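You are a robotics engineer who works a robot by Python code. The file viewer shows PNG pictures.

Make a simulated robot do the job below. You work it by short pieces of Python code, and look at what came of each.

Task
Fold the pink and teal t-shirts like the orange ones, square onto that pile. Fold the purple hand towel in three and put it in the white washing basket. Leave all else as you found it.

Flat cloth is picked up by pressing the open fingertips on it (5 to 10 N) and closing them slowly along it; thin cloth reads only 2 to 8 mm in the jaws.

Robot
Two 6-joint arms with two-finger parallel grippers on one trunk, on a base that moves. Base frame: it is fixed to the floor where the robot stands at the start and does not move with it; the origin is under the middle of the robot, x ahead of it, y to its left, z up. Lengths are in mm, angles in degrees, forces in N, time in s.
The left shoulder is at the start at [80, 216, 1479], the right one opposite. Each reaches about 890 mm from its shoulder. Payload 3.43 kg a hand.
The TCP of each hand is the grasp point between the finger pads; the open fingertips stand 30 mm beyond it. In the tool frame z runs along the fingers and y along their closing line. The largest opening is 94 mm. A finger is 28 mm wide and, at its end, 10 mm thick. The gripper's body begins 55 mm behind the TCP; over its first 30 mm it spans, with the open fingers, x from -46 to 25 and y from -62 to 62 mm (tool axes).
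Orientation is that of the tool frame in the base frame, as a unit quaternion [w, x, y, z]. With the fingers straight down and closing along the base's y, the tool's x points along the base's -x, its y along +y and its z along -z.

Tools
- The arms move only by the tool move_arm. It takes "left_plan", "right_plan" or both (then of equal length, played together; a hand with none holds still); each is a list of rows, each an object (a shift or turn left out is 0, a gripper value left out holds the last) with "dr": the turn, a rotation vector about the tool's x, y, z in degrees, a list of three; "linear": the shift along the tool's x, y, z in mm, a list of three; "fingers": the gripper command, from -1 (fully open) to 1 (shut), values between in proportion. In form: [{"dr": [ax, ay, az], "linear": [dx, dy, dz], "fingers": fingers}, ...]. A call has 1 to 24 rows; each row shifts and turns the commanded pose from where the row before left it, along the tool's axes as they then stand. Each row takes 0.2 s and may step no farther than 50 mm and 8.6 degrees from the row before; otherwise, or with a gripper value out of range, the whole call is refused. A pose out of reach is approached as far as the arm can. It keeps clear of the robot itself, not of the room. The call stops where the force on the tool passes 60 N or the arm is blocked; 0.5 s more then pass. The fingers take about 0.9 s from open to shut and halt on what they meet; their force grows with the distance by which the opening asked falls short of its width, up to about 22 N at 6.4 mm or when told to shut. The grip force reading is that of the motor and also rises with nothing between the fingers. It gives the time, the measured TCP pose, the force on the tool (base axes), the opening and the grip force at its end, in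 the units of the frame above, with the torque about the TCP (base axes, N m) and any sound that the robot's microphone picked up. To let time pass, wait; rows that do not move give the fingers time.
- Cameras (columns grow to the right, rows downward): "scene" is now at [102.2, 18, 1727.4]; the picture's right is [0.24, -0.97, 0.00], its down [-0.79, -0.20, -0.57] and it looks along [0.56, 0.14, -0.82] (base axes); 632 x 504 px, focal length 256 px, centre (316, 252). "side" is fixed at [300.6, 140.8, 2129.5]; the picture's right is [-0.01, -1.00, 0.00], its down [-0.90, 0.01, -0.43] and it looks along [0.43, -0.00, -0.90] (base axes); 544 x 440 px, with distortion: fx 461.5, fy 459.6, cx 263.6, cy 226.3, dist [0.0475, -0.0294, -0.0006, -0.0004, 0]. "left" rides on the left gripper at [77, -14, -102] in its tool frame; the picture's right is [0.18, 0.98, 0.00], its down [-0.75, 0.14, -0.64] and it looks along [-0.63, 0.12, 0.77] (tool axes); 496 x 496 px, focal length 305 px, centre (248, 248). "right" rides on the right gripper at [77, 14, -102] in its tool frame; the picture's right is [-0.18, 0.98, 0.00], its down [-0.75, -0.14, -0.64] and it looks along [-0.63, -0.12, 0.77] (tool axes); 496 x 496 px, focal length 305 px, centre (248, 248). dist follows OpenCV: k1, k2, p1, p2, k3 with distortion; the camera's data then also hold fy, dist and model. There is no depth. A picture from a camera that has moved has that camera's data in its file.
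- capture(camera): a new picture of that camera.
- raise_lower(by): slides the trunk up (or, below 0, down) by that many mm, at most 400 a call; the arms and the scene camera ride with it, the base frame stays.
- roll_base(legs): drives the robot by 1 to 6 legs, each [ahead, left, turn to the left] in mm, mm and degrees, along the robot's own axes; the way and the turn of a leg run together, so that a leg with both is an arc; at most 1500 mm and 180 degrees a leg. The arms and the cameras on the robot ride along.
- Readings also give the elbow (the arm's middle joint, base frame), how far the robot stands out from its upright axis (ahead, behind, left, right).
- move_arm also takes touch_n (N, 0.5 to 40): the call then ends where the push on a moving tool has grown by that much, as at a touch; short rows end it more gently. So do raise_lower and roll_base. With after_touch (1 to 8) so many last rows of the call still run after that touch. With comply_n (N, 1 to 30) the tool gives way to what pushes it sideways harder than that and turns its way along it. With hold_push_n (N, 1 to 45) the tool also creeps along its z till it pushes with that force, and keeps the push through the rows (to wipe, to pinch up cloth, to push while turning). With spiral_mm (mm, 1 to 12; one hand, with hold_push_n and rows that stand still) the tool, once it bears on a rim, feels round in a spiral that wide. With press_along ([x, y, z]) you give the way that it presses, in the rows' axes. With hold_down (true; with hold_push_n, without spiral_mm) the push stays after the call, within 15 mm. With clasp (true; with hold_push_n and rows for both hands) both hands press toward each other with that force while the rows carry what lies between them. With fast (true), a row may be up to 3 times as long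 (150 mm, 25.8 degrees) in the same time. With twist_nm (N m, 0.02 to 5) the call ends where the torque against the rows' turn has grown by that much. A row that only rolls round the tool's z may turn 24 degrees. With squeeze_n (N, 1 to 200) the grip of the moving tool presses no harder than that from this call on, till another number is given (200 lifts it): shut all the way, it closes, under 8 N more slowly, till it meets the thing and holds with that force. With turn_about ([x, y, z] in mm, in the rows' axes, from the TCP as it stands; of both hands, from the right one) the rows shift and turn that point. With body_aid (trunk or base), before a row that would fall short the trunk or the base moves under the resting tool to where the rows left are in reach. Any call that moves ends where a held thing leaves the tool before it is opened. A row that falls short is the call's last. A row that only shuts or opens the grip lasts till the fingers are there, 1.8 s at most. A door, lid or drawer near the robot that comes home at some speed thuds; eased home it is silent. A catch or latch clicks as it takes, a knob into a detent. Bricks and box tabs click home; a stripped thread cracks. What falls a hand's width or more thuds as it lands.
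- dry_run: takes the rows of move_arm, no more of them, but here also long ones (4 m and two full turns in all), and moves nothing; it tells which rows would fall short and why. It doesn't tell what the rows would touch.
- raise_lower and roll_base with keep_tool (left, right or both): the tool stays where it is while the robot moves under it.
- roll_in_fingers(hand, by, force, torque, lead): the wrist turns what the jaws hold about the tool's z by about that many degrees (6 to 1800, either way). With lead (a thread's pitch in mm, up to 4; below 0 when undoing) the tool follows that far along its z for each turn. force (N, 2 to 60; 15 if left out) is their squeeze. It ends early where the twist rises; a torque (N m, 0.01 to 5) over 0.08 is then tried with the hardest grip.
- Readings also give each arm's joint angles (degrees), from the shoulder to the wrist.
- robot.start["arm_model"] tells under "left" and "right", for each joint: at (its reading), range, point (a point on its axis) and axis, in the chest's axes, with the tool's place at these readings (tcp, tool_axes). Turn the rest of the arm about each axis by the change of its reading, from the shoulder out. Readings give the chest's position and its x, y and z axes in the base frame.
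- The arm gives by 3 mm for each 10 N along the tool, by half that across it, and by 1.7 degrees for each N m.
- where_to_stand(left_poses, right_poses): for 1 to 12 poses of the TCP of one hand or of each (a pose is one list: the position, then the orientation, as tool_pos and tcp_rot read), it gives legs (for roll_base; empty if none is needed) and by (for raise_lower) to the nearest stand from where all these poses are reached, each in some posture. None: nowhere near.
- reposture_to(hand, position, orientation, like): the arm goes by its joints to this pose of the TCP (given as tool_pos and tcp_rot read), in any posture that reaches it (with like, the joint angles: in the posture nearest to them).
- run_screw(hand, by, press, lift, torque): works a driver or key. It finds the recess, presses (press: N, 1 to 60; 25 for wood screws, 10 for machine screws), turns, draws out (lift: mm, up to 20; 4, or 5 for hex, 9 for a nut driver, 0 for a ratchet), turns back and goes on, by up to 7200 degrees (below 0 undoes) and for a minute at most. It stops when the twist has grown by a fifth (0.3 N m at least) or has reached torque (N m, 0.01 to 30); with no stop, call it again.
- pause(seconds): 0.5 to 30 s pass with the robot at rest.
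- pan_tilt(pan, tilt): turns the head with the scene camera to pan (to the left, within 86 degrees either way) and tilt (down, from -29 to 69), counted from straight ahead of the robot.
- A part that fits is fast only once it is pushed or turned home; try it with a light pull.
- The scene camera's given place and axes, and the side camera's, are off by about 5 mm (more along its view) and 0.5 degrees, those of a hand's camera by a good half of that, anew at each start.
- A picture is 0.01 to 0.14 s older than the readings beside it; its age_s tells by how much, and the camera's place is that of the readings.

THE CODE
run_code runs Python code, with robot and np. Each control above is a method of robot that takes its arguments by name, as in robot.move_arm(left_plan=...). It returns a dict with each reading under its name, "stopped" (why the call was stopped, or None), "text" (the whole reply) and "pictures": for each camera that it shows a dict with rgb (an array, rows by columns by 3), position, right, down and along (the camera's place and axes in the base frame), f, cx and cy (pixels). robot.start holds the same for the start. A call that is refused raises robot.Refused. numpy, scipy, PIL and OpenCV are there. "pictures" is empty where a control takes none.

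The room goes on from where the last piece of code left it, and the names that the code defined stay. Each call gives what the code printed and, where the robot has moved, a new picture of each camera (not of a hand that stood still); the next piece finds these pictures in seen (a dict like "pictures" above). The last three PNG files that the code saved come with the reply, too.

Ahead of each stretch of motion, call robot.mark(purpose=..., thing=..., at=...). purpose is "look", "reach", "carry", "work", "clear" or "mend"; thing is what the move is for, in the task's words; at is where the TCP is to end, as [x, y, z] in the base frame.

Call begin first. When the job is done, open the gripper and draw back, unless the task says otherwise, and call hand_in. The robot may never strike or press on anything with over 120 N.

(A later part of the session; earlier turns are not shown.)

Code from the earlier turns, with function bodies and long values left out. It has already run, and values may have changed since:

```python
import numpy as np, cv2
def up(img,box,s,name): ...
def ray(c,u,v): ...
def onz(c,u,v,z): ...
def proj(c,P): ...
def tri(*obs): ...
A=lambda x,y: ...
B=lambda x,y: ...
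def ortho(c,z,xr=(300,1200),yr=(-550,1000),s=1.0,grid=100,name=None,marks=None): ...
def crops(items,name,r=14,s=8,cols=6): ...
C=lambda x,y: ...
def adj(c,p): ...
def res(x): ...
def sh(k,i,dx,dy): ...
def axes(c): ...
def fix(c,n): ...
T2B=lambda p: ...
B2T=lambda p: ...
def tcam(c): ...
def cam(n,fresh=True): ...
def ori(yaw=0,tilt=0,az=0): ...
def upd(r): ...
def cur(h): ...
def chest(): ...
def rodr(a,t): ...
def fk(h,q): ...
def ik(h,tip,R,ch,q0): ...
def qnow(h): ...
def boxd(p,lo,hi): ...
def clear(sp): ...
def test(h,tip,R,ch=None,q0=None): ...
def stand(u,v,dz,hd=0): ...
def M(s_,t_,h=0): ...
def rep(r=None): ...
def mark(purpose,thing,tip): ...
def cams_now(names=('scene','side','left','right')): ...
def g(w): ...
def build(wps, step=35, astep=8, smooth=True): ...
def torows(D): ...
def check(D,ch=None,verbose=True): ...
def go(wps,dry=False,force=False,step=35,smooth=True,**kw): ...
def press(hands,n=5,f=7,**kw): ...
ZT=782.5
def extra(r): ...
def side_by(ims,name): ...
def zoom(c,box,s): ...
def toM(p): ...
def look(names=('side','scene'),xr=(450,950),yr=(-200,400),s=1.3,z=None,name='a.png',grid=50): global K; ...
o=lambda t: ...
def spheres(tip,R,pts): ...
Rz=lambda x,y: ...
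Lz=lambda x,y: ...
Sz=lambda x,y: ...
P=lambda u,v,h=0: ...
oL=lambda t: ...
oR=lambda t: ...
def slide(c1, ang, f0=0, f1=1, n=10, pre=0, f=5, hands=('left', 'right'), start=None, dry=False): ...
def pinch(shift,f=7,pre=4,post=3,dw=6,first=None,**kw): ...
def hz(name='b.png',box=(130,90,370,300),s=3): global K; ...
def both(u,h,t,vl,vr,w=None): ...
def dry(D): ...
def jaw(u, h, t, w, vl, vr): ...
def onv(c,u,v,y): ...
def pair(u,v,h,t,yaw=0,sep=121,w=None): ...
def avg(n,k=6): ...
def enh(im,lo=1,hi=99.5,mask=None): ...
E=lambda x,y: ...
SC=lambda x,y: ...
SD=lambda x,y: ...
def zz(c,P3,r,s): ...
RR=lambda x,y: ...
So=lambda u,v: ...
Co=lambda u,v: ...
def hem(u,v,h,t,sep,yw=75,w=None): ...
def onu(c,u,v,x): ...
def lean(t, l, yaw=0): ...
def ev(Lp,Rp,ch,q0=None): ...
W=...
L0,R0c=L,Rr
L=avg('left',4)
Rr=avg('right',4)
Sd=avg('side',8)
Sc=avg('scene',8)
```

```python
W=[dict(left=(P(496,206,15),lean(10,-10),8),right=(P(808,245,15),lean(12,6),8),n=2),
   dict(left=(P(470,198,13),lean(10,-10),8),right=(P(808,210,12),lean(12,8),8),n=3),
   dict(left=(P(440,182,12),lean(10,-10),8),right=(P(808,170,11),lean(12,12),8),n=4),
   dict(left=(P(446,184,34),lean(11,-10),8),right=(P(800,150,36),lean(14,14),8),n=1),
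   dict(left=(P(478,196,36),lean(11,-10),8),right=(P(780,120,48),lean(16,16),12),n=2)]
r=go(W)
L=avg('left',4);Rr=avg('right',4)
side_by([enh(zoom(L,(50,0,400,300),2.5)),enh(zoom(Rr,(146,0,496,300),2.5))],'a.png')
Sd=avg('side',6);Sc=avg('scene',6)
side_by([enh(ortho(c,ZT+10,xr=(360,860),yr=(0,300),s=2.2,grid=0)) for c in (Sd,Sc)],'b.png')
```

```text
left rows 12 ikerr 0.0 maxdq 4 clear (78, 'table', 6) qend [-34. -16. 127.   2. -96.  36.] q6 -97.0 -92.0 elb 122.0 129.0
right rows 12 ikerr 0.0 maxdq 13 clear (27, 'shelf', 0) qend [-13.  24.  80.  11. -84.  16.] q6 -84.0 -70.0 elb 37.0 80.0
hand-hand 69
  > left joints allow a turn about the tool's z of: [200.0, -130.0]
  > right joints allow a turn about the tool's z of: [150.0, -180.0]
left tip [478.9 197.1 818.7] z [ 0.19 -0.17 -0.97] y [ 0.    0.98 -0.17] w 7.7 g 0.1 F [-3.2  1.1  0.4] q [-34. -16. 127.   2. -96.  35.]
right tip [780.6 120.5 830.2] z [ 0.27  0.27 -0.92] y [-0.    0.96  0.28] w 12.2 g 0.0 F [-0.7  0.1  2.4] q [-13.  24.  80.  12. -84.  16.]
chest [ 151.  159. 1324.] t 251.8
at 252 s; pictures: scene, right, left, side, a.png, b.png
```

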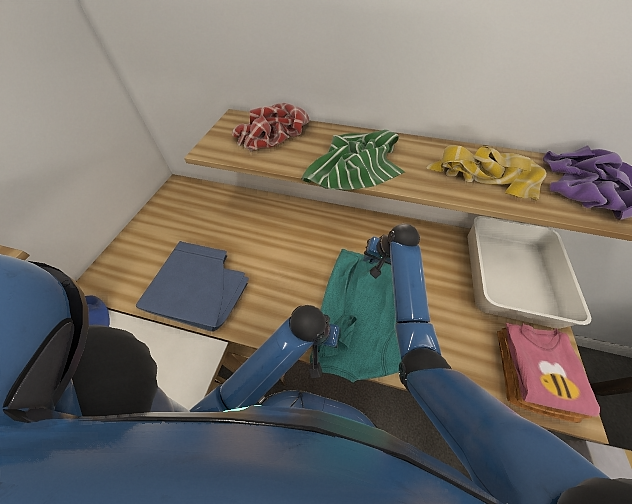

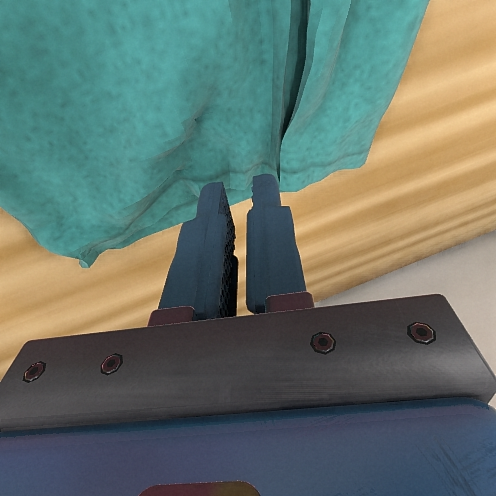

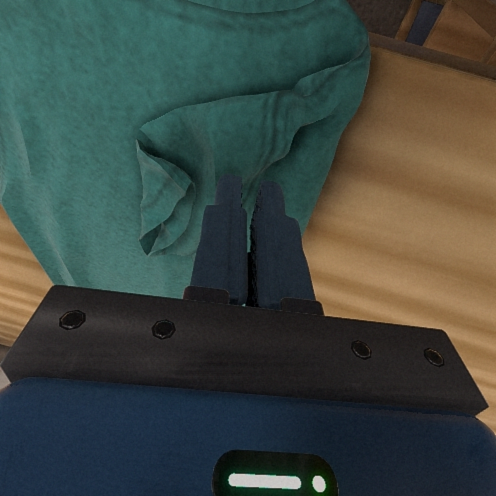

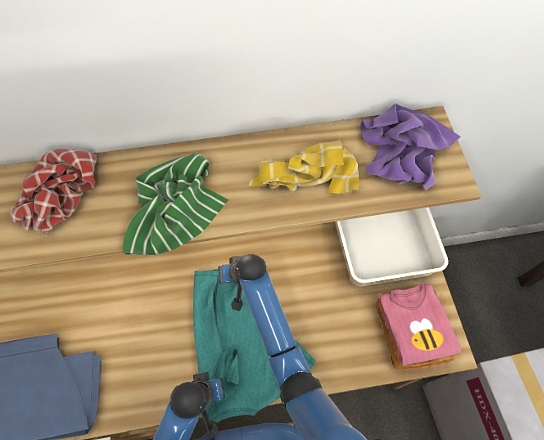

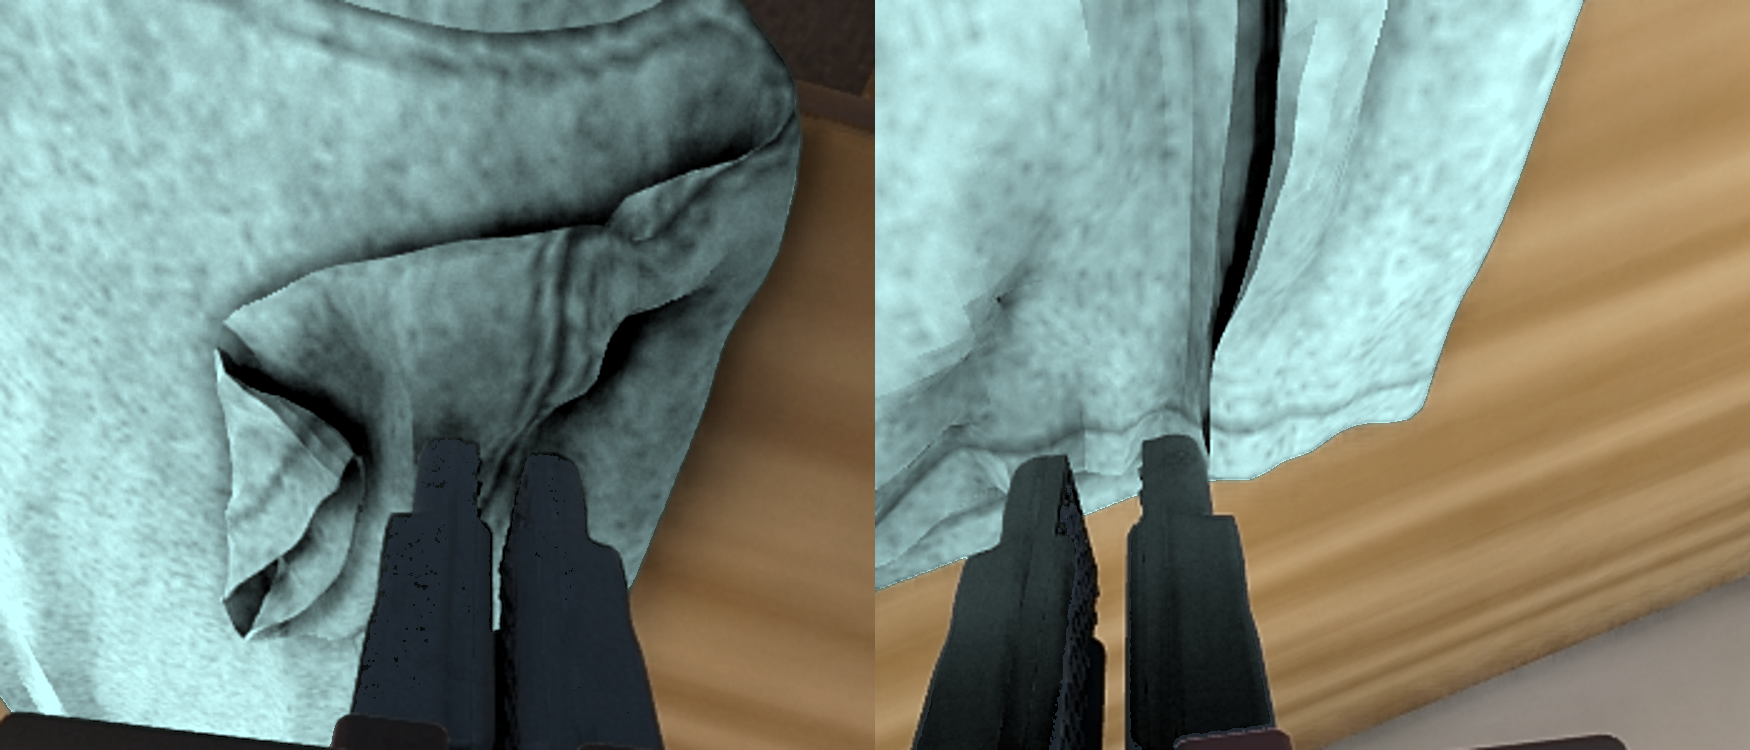

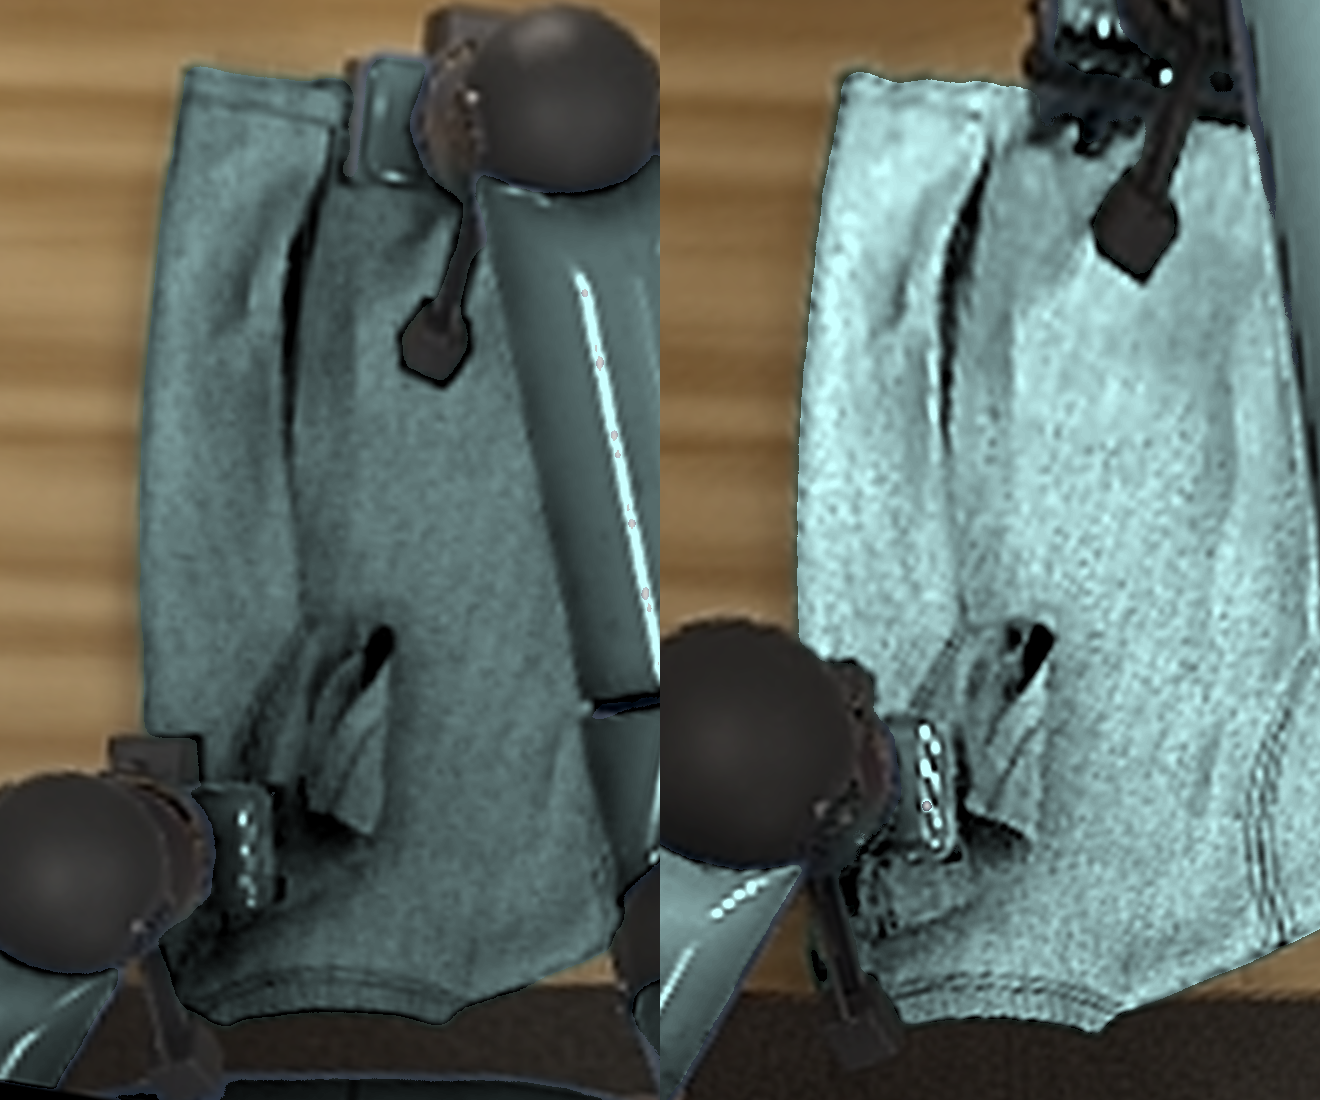

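```python
side_by([ortho(Rr,ZT+5,xr=(660,880),yr=(-30,270),s=3.2,grid=20),enh(ortho(Rr,ZT+5,xr=(660,880),yr=(-30,270),s=3.2,grid=0))],'a.png')
side_by([ortho(L,ZT+10,xr=(380,620),yr=(60,280),s=3.6,grid=20),ortho(Sd,ZT+8,xr=(380,860),yr=(0,300),s=1.8,grid=50)],'b.png')
```

```text
at 252 s; pictures: a.png, b.png
```

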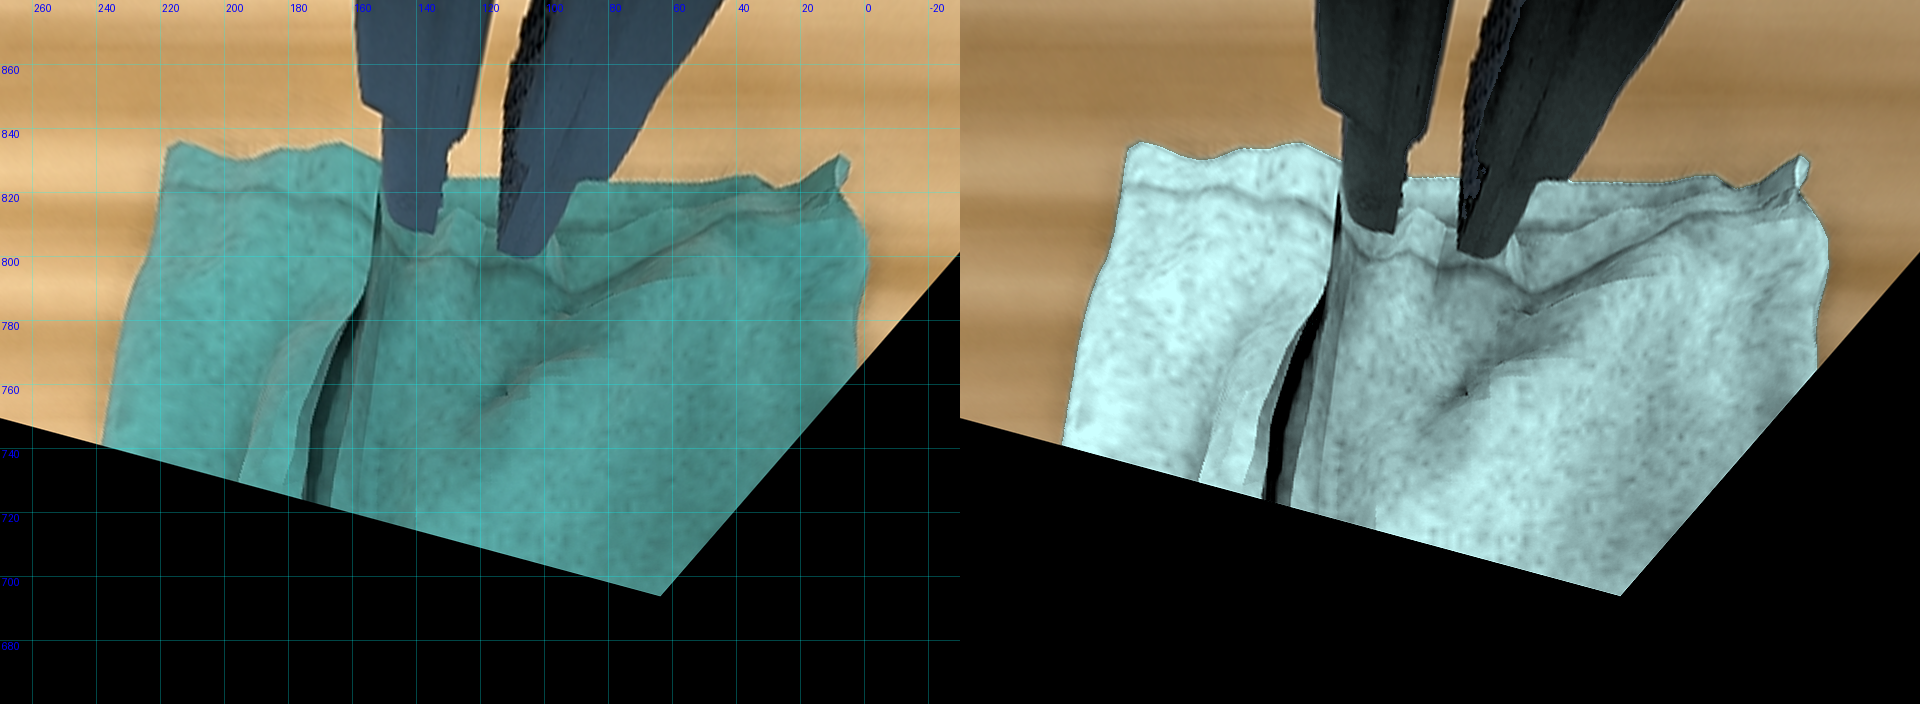

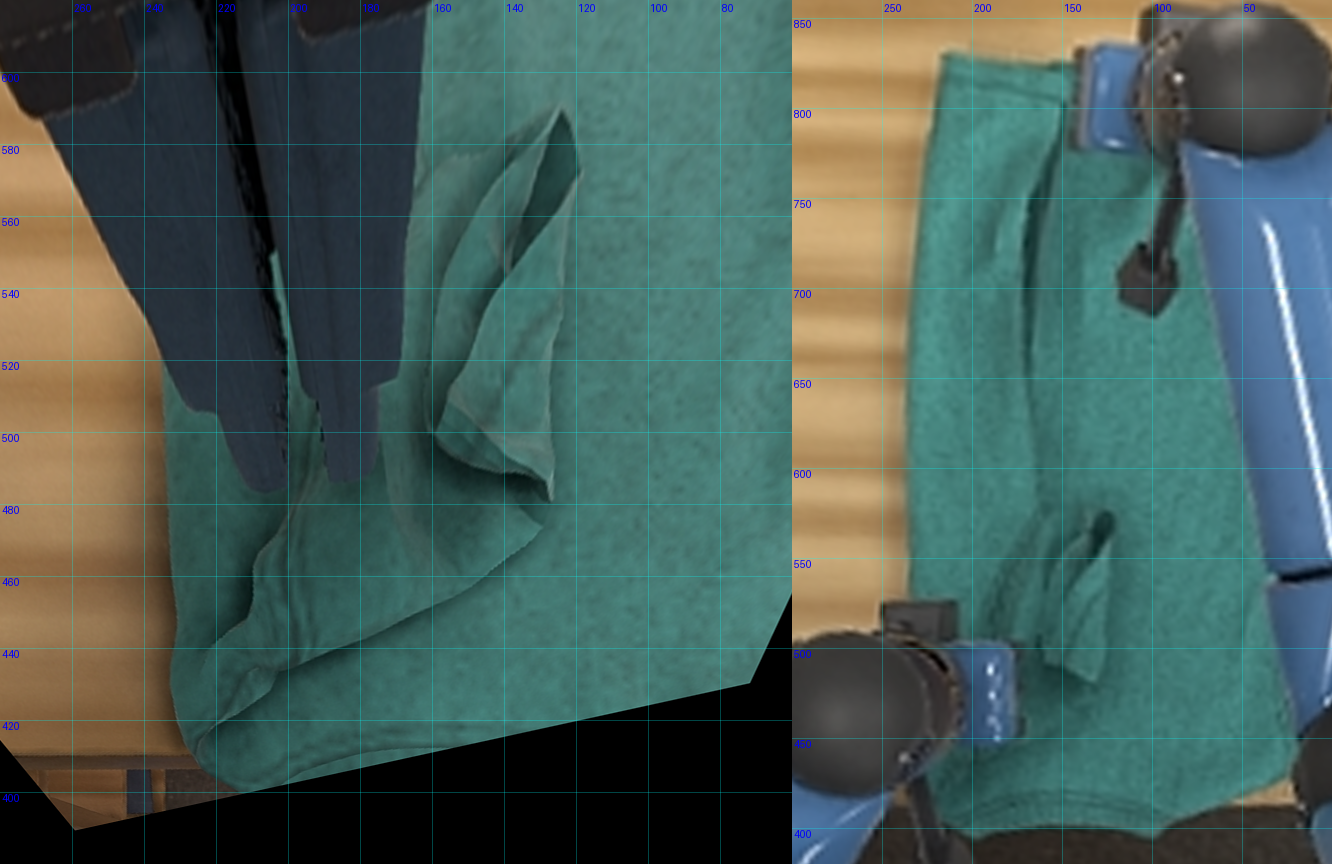

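```python
mark('mend','teal t-shirt',P(808,218,6))
r=go([dict(right=(P(804,172,36),lean(13,4),20),n=2),dict(right=(P(810,186,7),lean(12,0),20),n=2)])
r=slide((807,217),0,n=6,pre=3,f=4,hands=('right',),start={'right':cur('right')})
Rr=avg('right',4);Sd=avg('side',4)
side_by([enh(ortho(Rr,ZT+5,xr=(660,880),yr=(40,290),s=3.6,grid=0)),ortho(Sd,ZT+8,xr=(380,860),yr=(-50,300),s=1.8,grid=50)],'a.png')
```

```text
right rows 4 ikerr 0.0 maxdq 10 clear (22, 'shelf', 2) qend [-25.  42.  44.  -5. -75.  25.] q6 -84.0 -75.0 elb 44.0 79.0
hand-hand 86
  > right joints allow a turn about the tool's z of: [140.0, -190.0]
left tip [479.  197.3 818.5] z [ 0.19 -0.17 -0.97] y [ 0.    0.98 -0.17] w 7.7 g 0.0 F [-1.3  0.8  2.5] q [-34. -16. 127.   2. -96.  35.]
right tip [810.4 186.6 789.4] z [ 0.21 -0.   -0.98] y [-0.  1. -0.] w 20.3 g 0.5 F [-0.4 -0.   1.9] q [-25.  42.  44.  -5. -75.  26.]
chest [ 151.  160. 1324.] t 253.0
right rows 9 ikerr 0.0 maxdq 1 clear (44, 'shelf', 0) qend [-27.  46.  37.  -6. -72.  29.] q6 -75.0 -72.0 elb 37.0 44.0
hand-hand 77
left tip [478.6 196.9 818.7] z [ 0.19 -0.17 -0.97] y [ 0.    0.98 -0.17] w 7.7 g 0.0 F [-1.  -0.2  2.3] q [-34. -16. 127.   2. -96.  35.]
right tip [807.1 216.5 787.2] z [ 0.21 -0.   -0.98] y [-0.  1. -0.] w 20.6 g 0.3 F [ 0.3 -1.1  4.1] q [-27.  46.  36.  -6. -72.  29.]
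chest [ 150.  159. 1324.] t 255.2
at 255 s; pictures: scene, right, side, a.png
```

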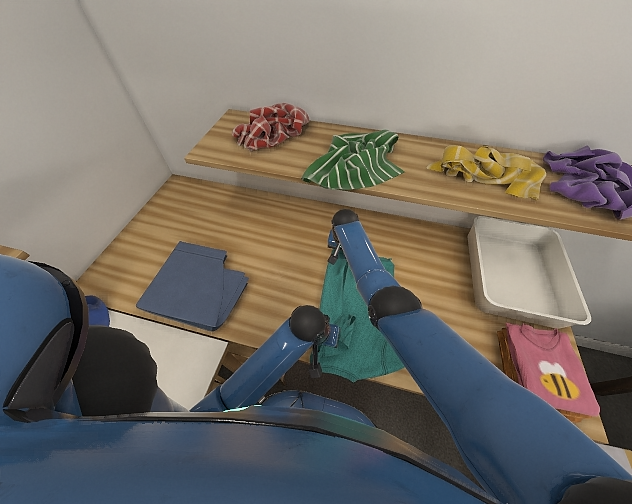

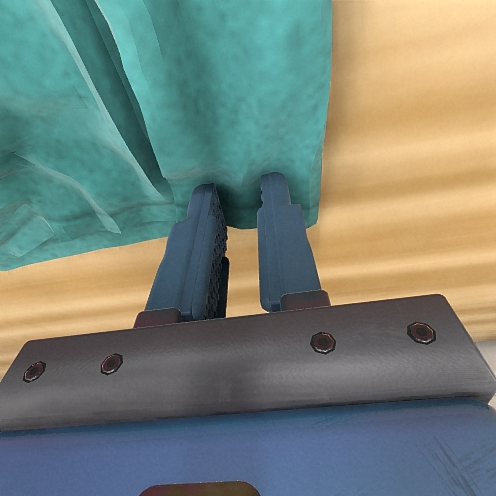

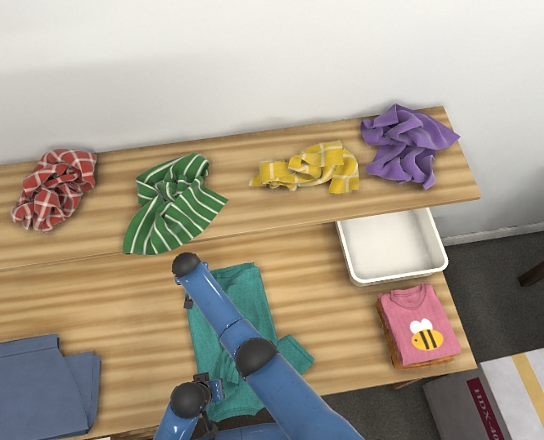

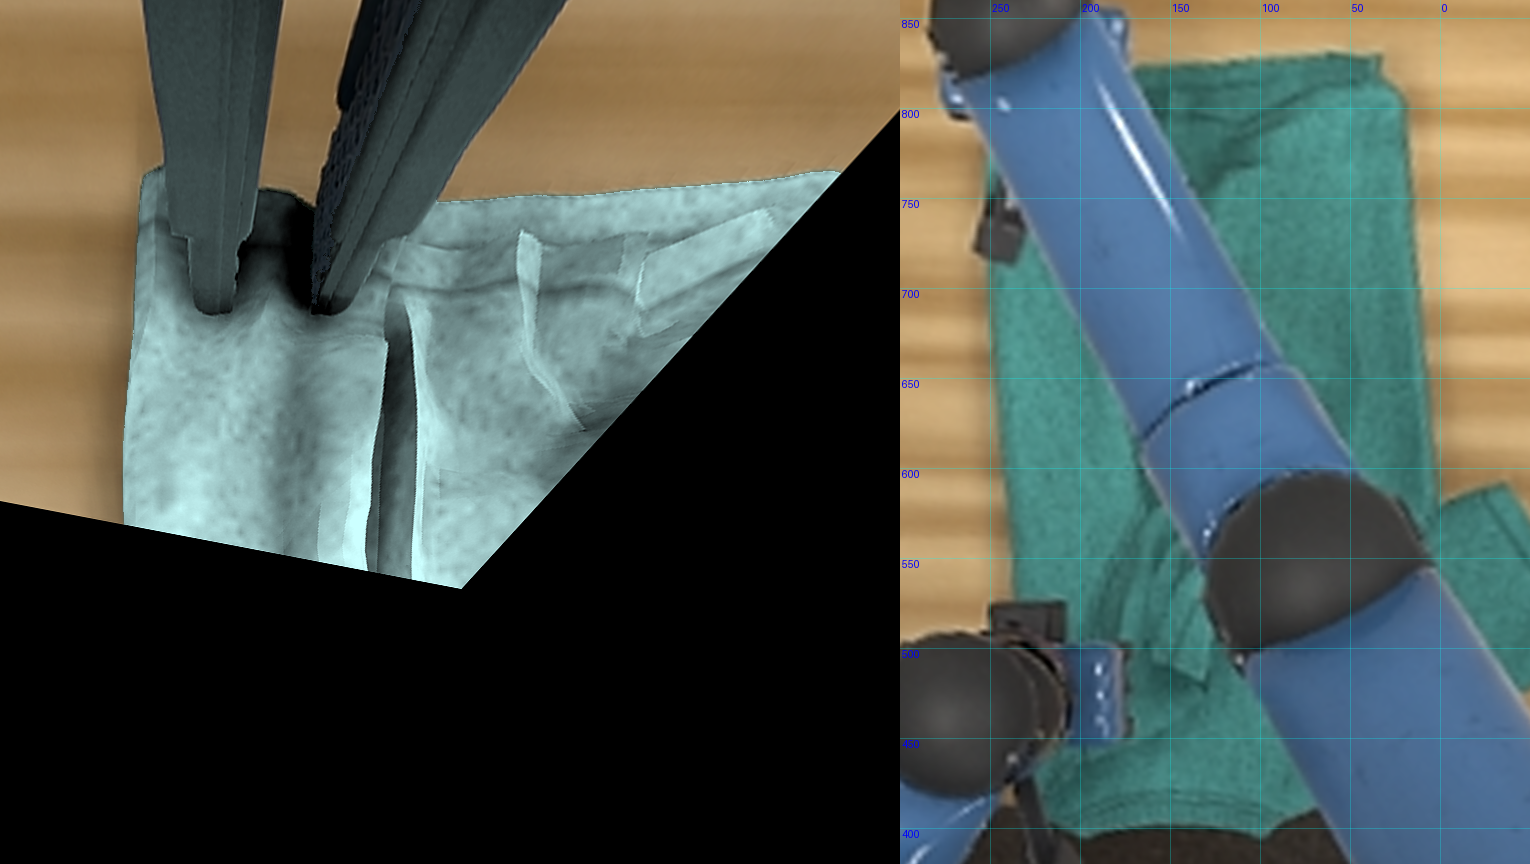

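```python
W=[dict(left=(P(482,194,33),lean(11,-8),8),right=(P(804,212,32),lean(13,2),22),n=2),
   dict(left=(P(492,186,22),lean(11,-4),8),right=(P(735,95,52),lean(13,4),28),n=4),
   dict(left=(P(494,182,14.5),lean(12,0),8),right=(P(640,15,55),lean(11,2),34),n=3),
   dict(left=(P(494,135,15),lean(13,0),8),right=(P(545,-45,55),lean(10,0),38),n=4),
   dict(left=(P(494,98,19),lean(14,-4),8),right=(P(522,-56,50),lean(10,0),38),n=3),
   dict(left=(P(540,80,52),lean(16,-8),16),right=(P(520,-57,48),lean(10,0),38),n=2)]
D=go(W,dry=True);dry(D)
```

```text
left rows 19 ikerr 0.0 maxdq 4 clear (89, 'table', 9) qend [-47.   3. 111.  -6. -97.  46.] q6 -100.0 -96.0 elb 111.0 127.0
right rows 19 ikerr 0.0 maxdq 11 clear (23, 'green', 3) qend [   0.  -15.  129.    0. -104.   -0.] q6 -106.0 -71.0 elb 36.0 129.0
hand-hand -6
every row is in reach
at 255 s; pictures: scene, side
```

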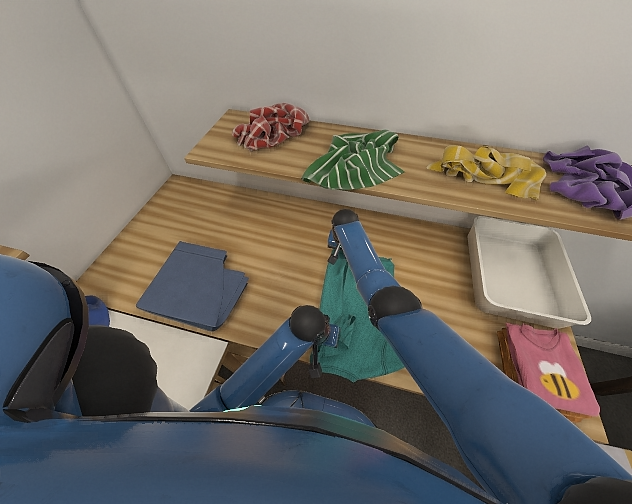

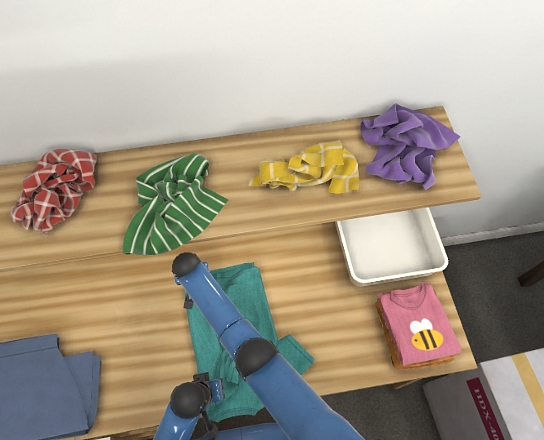

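```python
W[3]=dict(left=(P(494,138,15),lean(13,0),8),right=(P(548,-52,55),lean(10,0),38),n=4)
W[4]=dict(left=(P(494,104,19),lean(14,-6),8),right=(P(524,-62,50),lean(10,0),38),n=3)
W[5]=dict(left=(P(545,100,52),lean(16,-10),16),right=(P(520,-60,48),lean(10,0),38),n=2)
mark('mend','teal t-shirt',P(494,104,19))
r=go(W)
L=avg('left',4);Rr=avg('right',4);Sd=avg('side',4)
side_by([ortho(Rr,ZT+5,xr=(420,640),yr=(-140,80),s=3.8,grid=20),ortho(Sd,ZT+8,xr=(380,860),yr=(-130,300),s=1.8,grid=50)],'a.png')
```

```text
left rows 19 ikerr 0.0 maxdq 4 clear (88, 'table', 15) qend [-43.   0. 114.  -4. -95.  44.] q6 -100.0 -95.0 elb 113.0 127.0
right rows 19 ikerr 0.0 maxdq 11 clear (23, 'green', 3) qend [   1.  -15.  129.    0. -104.   -1.] q6 -106.0 -71.0 elb 36.0 129.0
hand-hand 21
  > left joints allow a turn about the tool's z of: [210.0, -120.0]
  > right joints allow a turn about the tool's z of: [170.0, -170.0]
left tip [545.5  99.4 834.2] z [ 0.27 -0.17 -0.95] y [-0.    0.98 -0.17] w 15.7 g 0.1 F [-3.5  1.6  2. ] q [-43.   0. 114.  -4. -96.  44.]
right tip [519.8 -59.6 829.1] z [ 0.17 -0.   -0.98] y [ 0.01  1.   -0.  ] w 37.4 g 0.0 F [-0.4  0.3  0.8] q [   0.  -15.  129.   -0. -104.   -0.]
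chest [ 151.  159. 1324.] t 259.9
at 260 s; pictures: scene, right, left, side, a.png
```

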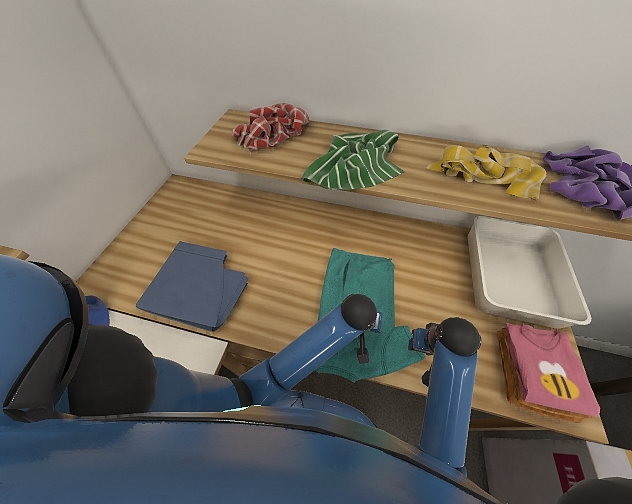

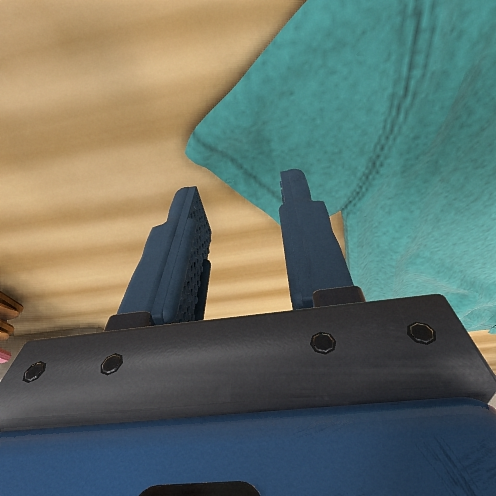

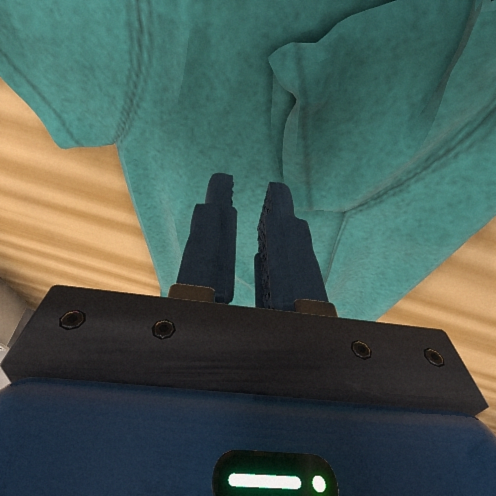

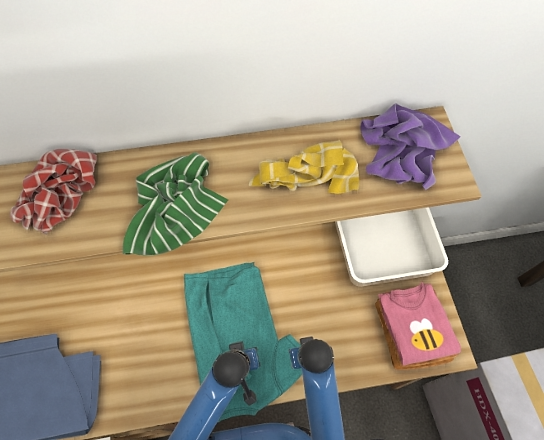

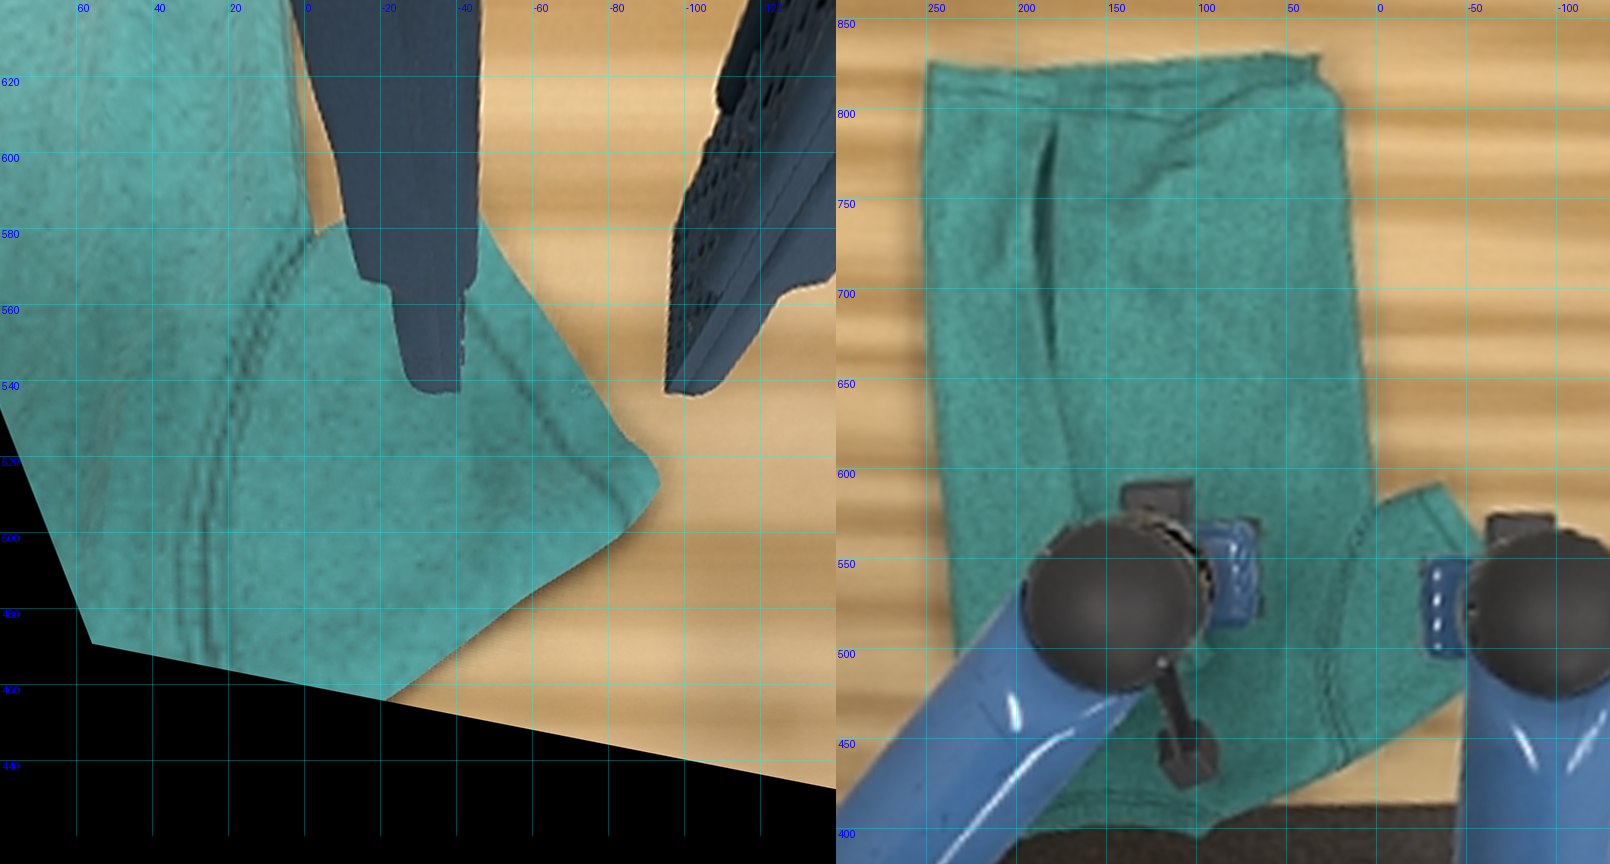

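```python
W=[dict(left=(P(700,62,52),lean(18,-4),26),right=(P(520,-63,36),lean(10,0),34)),
   dict(left=(P(799,40,26),lean(20,0),30),right=(P(520,-64,22),lean(10,0),32))]
mark('reach','teal t-shirt',P(799,40,5))
r=go(W)
L=avg('left',4);Rr=avg('right',4)
side_by([ortho(L,ZT+8,xr=(700,880),yr=(-40,140),s=4.4,grid=20),ortho(Rr,ZT+8,xr=(440,620),yr=(-140,40),s=4.4,grid=20)],'a.png')
```

```text
left rows 8 ikerr 0.0 maxdq 18 clear (54, 'shelf', 8) qend [-34.  44.  42. -12. -70.  37.] q6 -96.0 -70.0 elb 42.0 114.0
right rows 8 ikerr 0.0 maxdq 1 clear (97, 'table', 8) qend [  2. -16. 125.   0. -99.  -2.] q6 -104.0 -99.0 elb 125.0 129.0
hand-hand 20
  > left joints allow a turn about the tool's z of: [210.0, -130.0]
  > right joints allow a turn about the tool's z of: [170.0, -170.0]
left tip [798.8  40.5 808.8] z [ 0.34  0.   -0.94] y [-0.  1.  0.] w 28.7 g 0.2 F [-3.   1.1  0.9] q [-34.  43.  43. -12. -70.  37.]
right tip [520.9 -64.6 804.8] z [ 0.17 -0.   -0.98] y [-0.  1. -0.] w 33.2 g 0.0 F [-0.5  0.4  1.6] q [   2.  -16.  125.    0. -100.   -2.]
chest [ 151.  159. 1324.] t 262.0
at 262 s; pictures: scene, right, left, side, a.png
```

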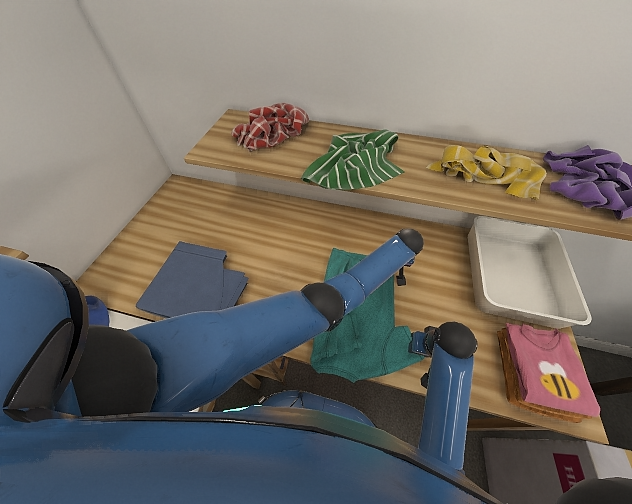

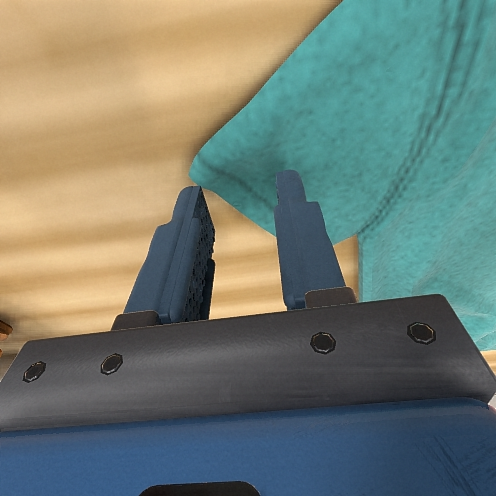

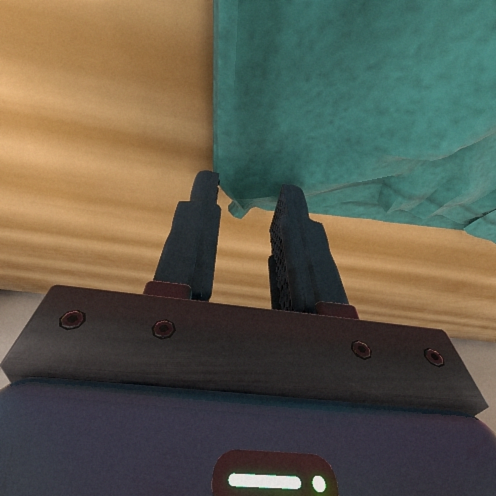

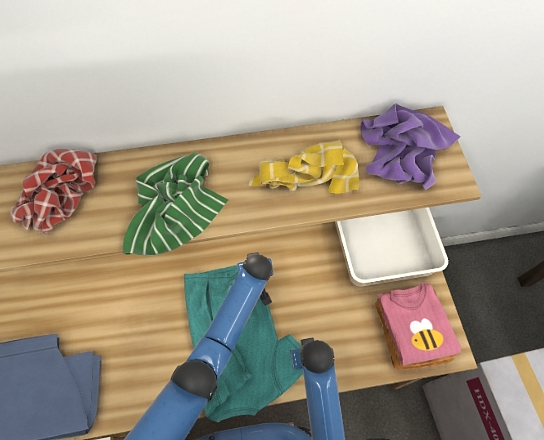

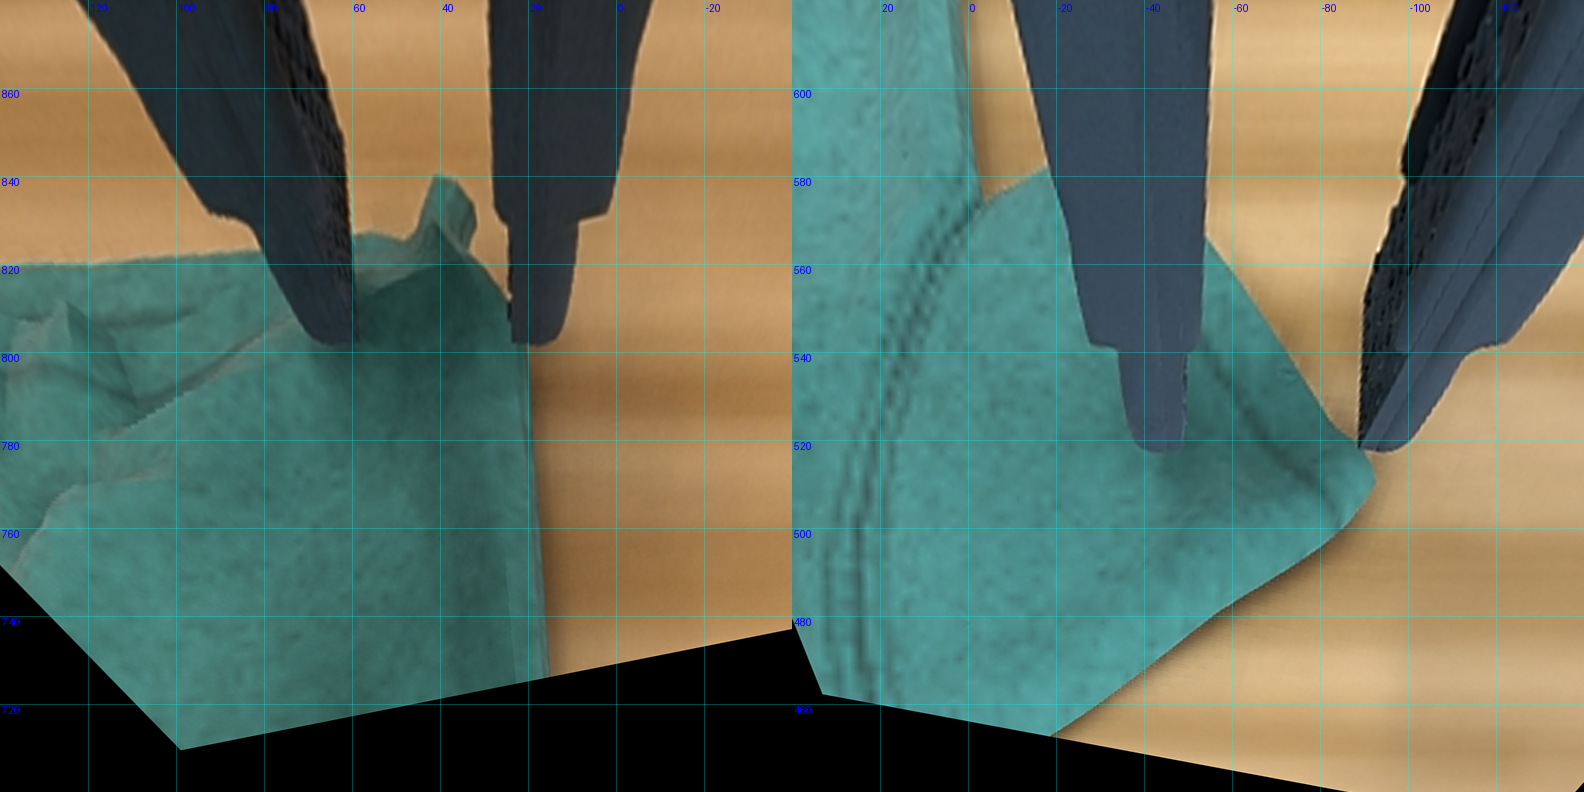

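```python
r=go([dict(left=(P(801,39,5.8),lean(20,0),30),right=(P(521,-67,3.2),lean(10,0),32),n=2)],smooth=False)
r=pinch({'left':[0,13],'right':[0,14]},f=7,pre=4,post=3)
hz()
```

```text
left rows 2 ikerr 0.0 maxdq 5 clear (54, 'shelf', 0) qend [-34.  46.  34. -12. -64.  38.] q6 -70.0 -64.0 elb 34.0 43.0
right rows 2 ikerr 0.0 maxdq 2 clear (78, 'table', 2) qend [  2. -16. 122.   0. -96.  -2.] q6 -99.0 -96.0 elb 122.0 125.0
hand-hand 118
  > left joints allow a turn about the tool's z of: [210.0, -130.0]
  > right joints allow a turn about the tool's z of: [170.0, -170.0]
left tip [801.   39.2 788.4] z [ 0.35  0.   -0.94] y [-0.  1. -0.] w 28.7 g 0.1 F [-1.3  1.9  0.5] q [-34.  46.  35. -13. -64.  38.]
right tip [520.7 -66.2 785.5] z [ 0.17  0.01 -0.99] y [-0.01  1.    0.01] w 30.4 g 0.0 F [-1.2  0.5  1.5] q [  2. -16. 122.   1. -96.  -3.]
chest [ 151.  159. 1324.] t 263.0
  > left_mean force: [-3.21, 0.24, 6.42]
  > right_mean force: [0.3, -0.67, 6.68]
left tip [801.9  51.1 786.8] z [ 0.35 -0.01 -0.94] y [-0.    1.   -0.01] w 3.1 g 11.5 F [-3.7  1.   5. ] q [-33.  44.  38. -12. -65.  37.]
right tip [519.8 -52.5 784.4] z [ 0.18  0.   -0.98] y [-0.  1.  0.] w 2.4 g 11.0 F [ 0.4 -1.4  6.6] q [ -1. -16. 122.   0. -96.   1.]
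chest [ 150.  159. 1324.] t 266.3
at 266 s; pictures: scene, right, left, side, b.png
```

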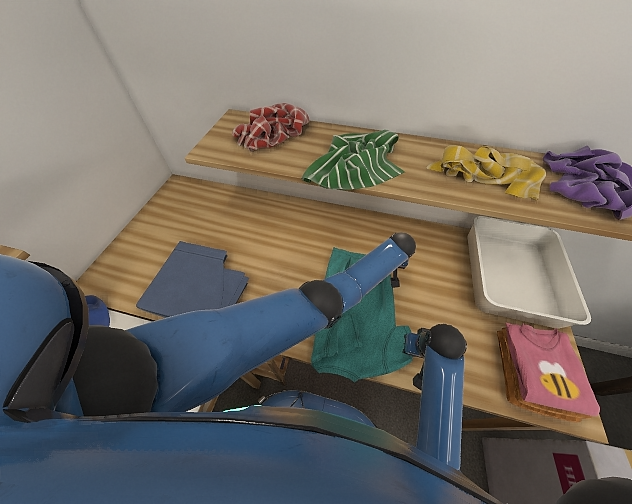

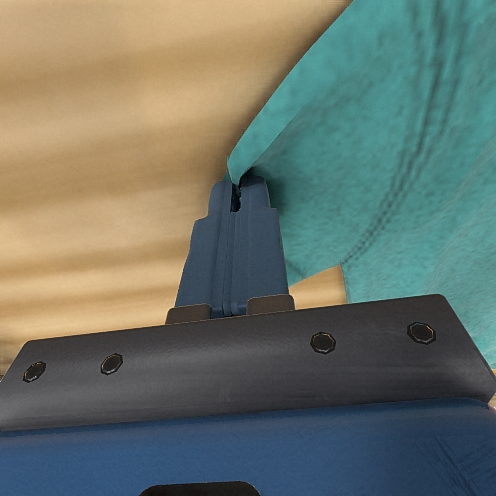

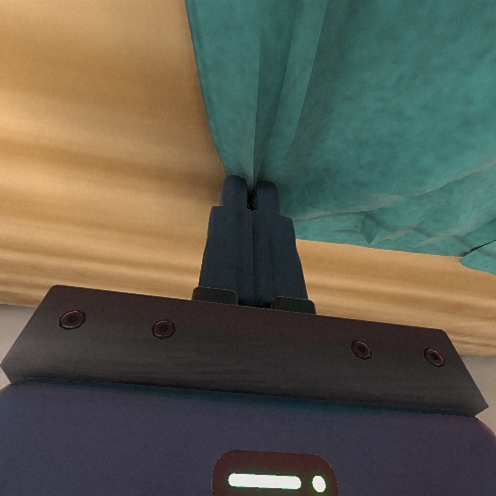

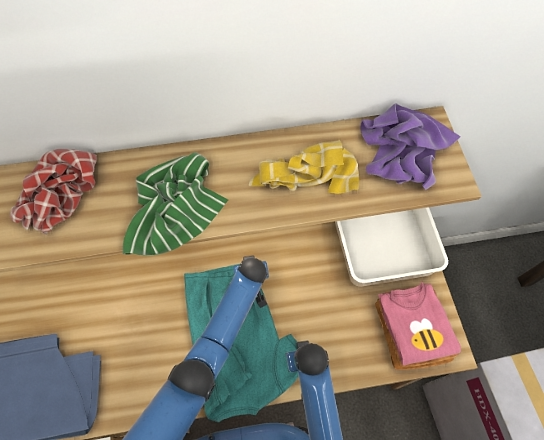

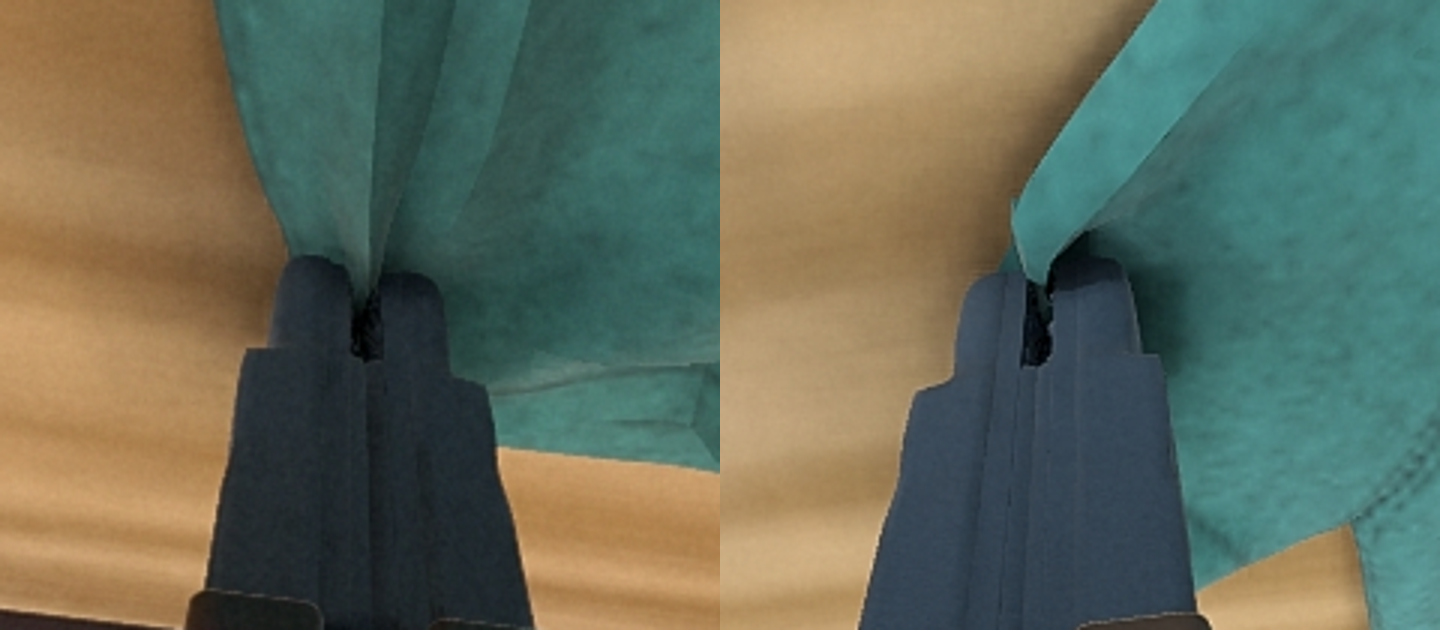

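```python
nr=[(519,-41,40,14,-2),(516,-3,84,20,-5),(513,43,101,23,-8),(510,80,97,24,-10),(508,117,74,24,-10),(506,140,47,24,-10),(505,149,27,24,-10)]
fr=[(802,56,16,20,-8),(801,66,25,20,-20),(800,81,27,20,-33),(799,96,21,20,-44),(799,99,20,20,-46),(799,101,19,20,-47),(799,102,19,20,-48)]
W=[dict(right=(P(*a[:3]),lean(a[3],a[4])),left=(P(*b[:3]),lean(b[3],b[4])),n=3 if i<4 else 2) for i,(a,b) in enumerate(zip(nr,fr))]
D=go(W,dry=True);txt=robot.dry_run(**{h+'_plan':v for h,v in torows(D).items()})['text'];print(txt)
if 'every row' in txt:
    mark('work','teal t-shirt',P(505,149,27))
    r=go(W[:4])
    look(xr=(370,870),yr=(-130,430),s=1.6,z=ZT+5)
```

```text
left rows 18 ikerr 0.0 maxdq 5 clear (22, 'table', 18) qend [-13.  25.  60.  46. -58.   6.] q6 -67.0 -58.0 elb 38.0 64.0
right rows 18 ikerr 0.0 maxdq 5 clear (77, 'table', 0) qend [-53.  -8. 115. -25. -99.  45.] q6 -107.0 -95.0 elb 115.0 137.0
hand-hand 51
every row is in reach
left rows 12 ikerr 0.0 maxdq 5 clear (32, 'table', 12) qend [-14.  25.  62.  40. -59.  10.] q6 -67.0 -59.0 elb 38.0 64.0
right rows 12 ikerr 0.0 maxdq 5 clear (77, 'table', 0) qend [ -43.  -12.  132.  -24. -107.   31.] q6 -107.0 -95.0 elb 122.0 137.0
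hand-hand 83
  > left joints allow a turn about the tool's z of: [180.0, -160.0]
  > right joints allow a turn about the tool's z of: [140.0, -200.0]
left tip [799.1  97.2 799.6] z [ 0.34 -0.65 -0.68] y [-0.    0.72 -0.69] w 2.8 g 10.3 F [-1.2  0.4  2.9] q [-14.  26.  62.  40. -59.  10.]
right tip [510.3  80.  876.9] z [ 0.41 -0.15 -0.9 ] y [-0.01  0.99 -0.17] w 2.4 g 10.7 F [-0.5  0.3  0.8] q [ -43.  -12.  132.  -24. -106.   31.]
chest [ 151.  159. 1324.] t 269.3
at 270 s; pictures: scene, right, left, side, a.png
```

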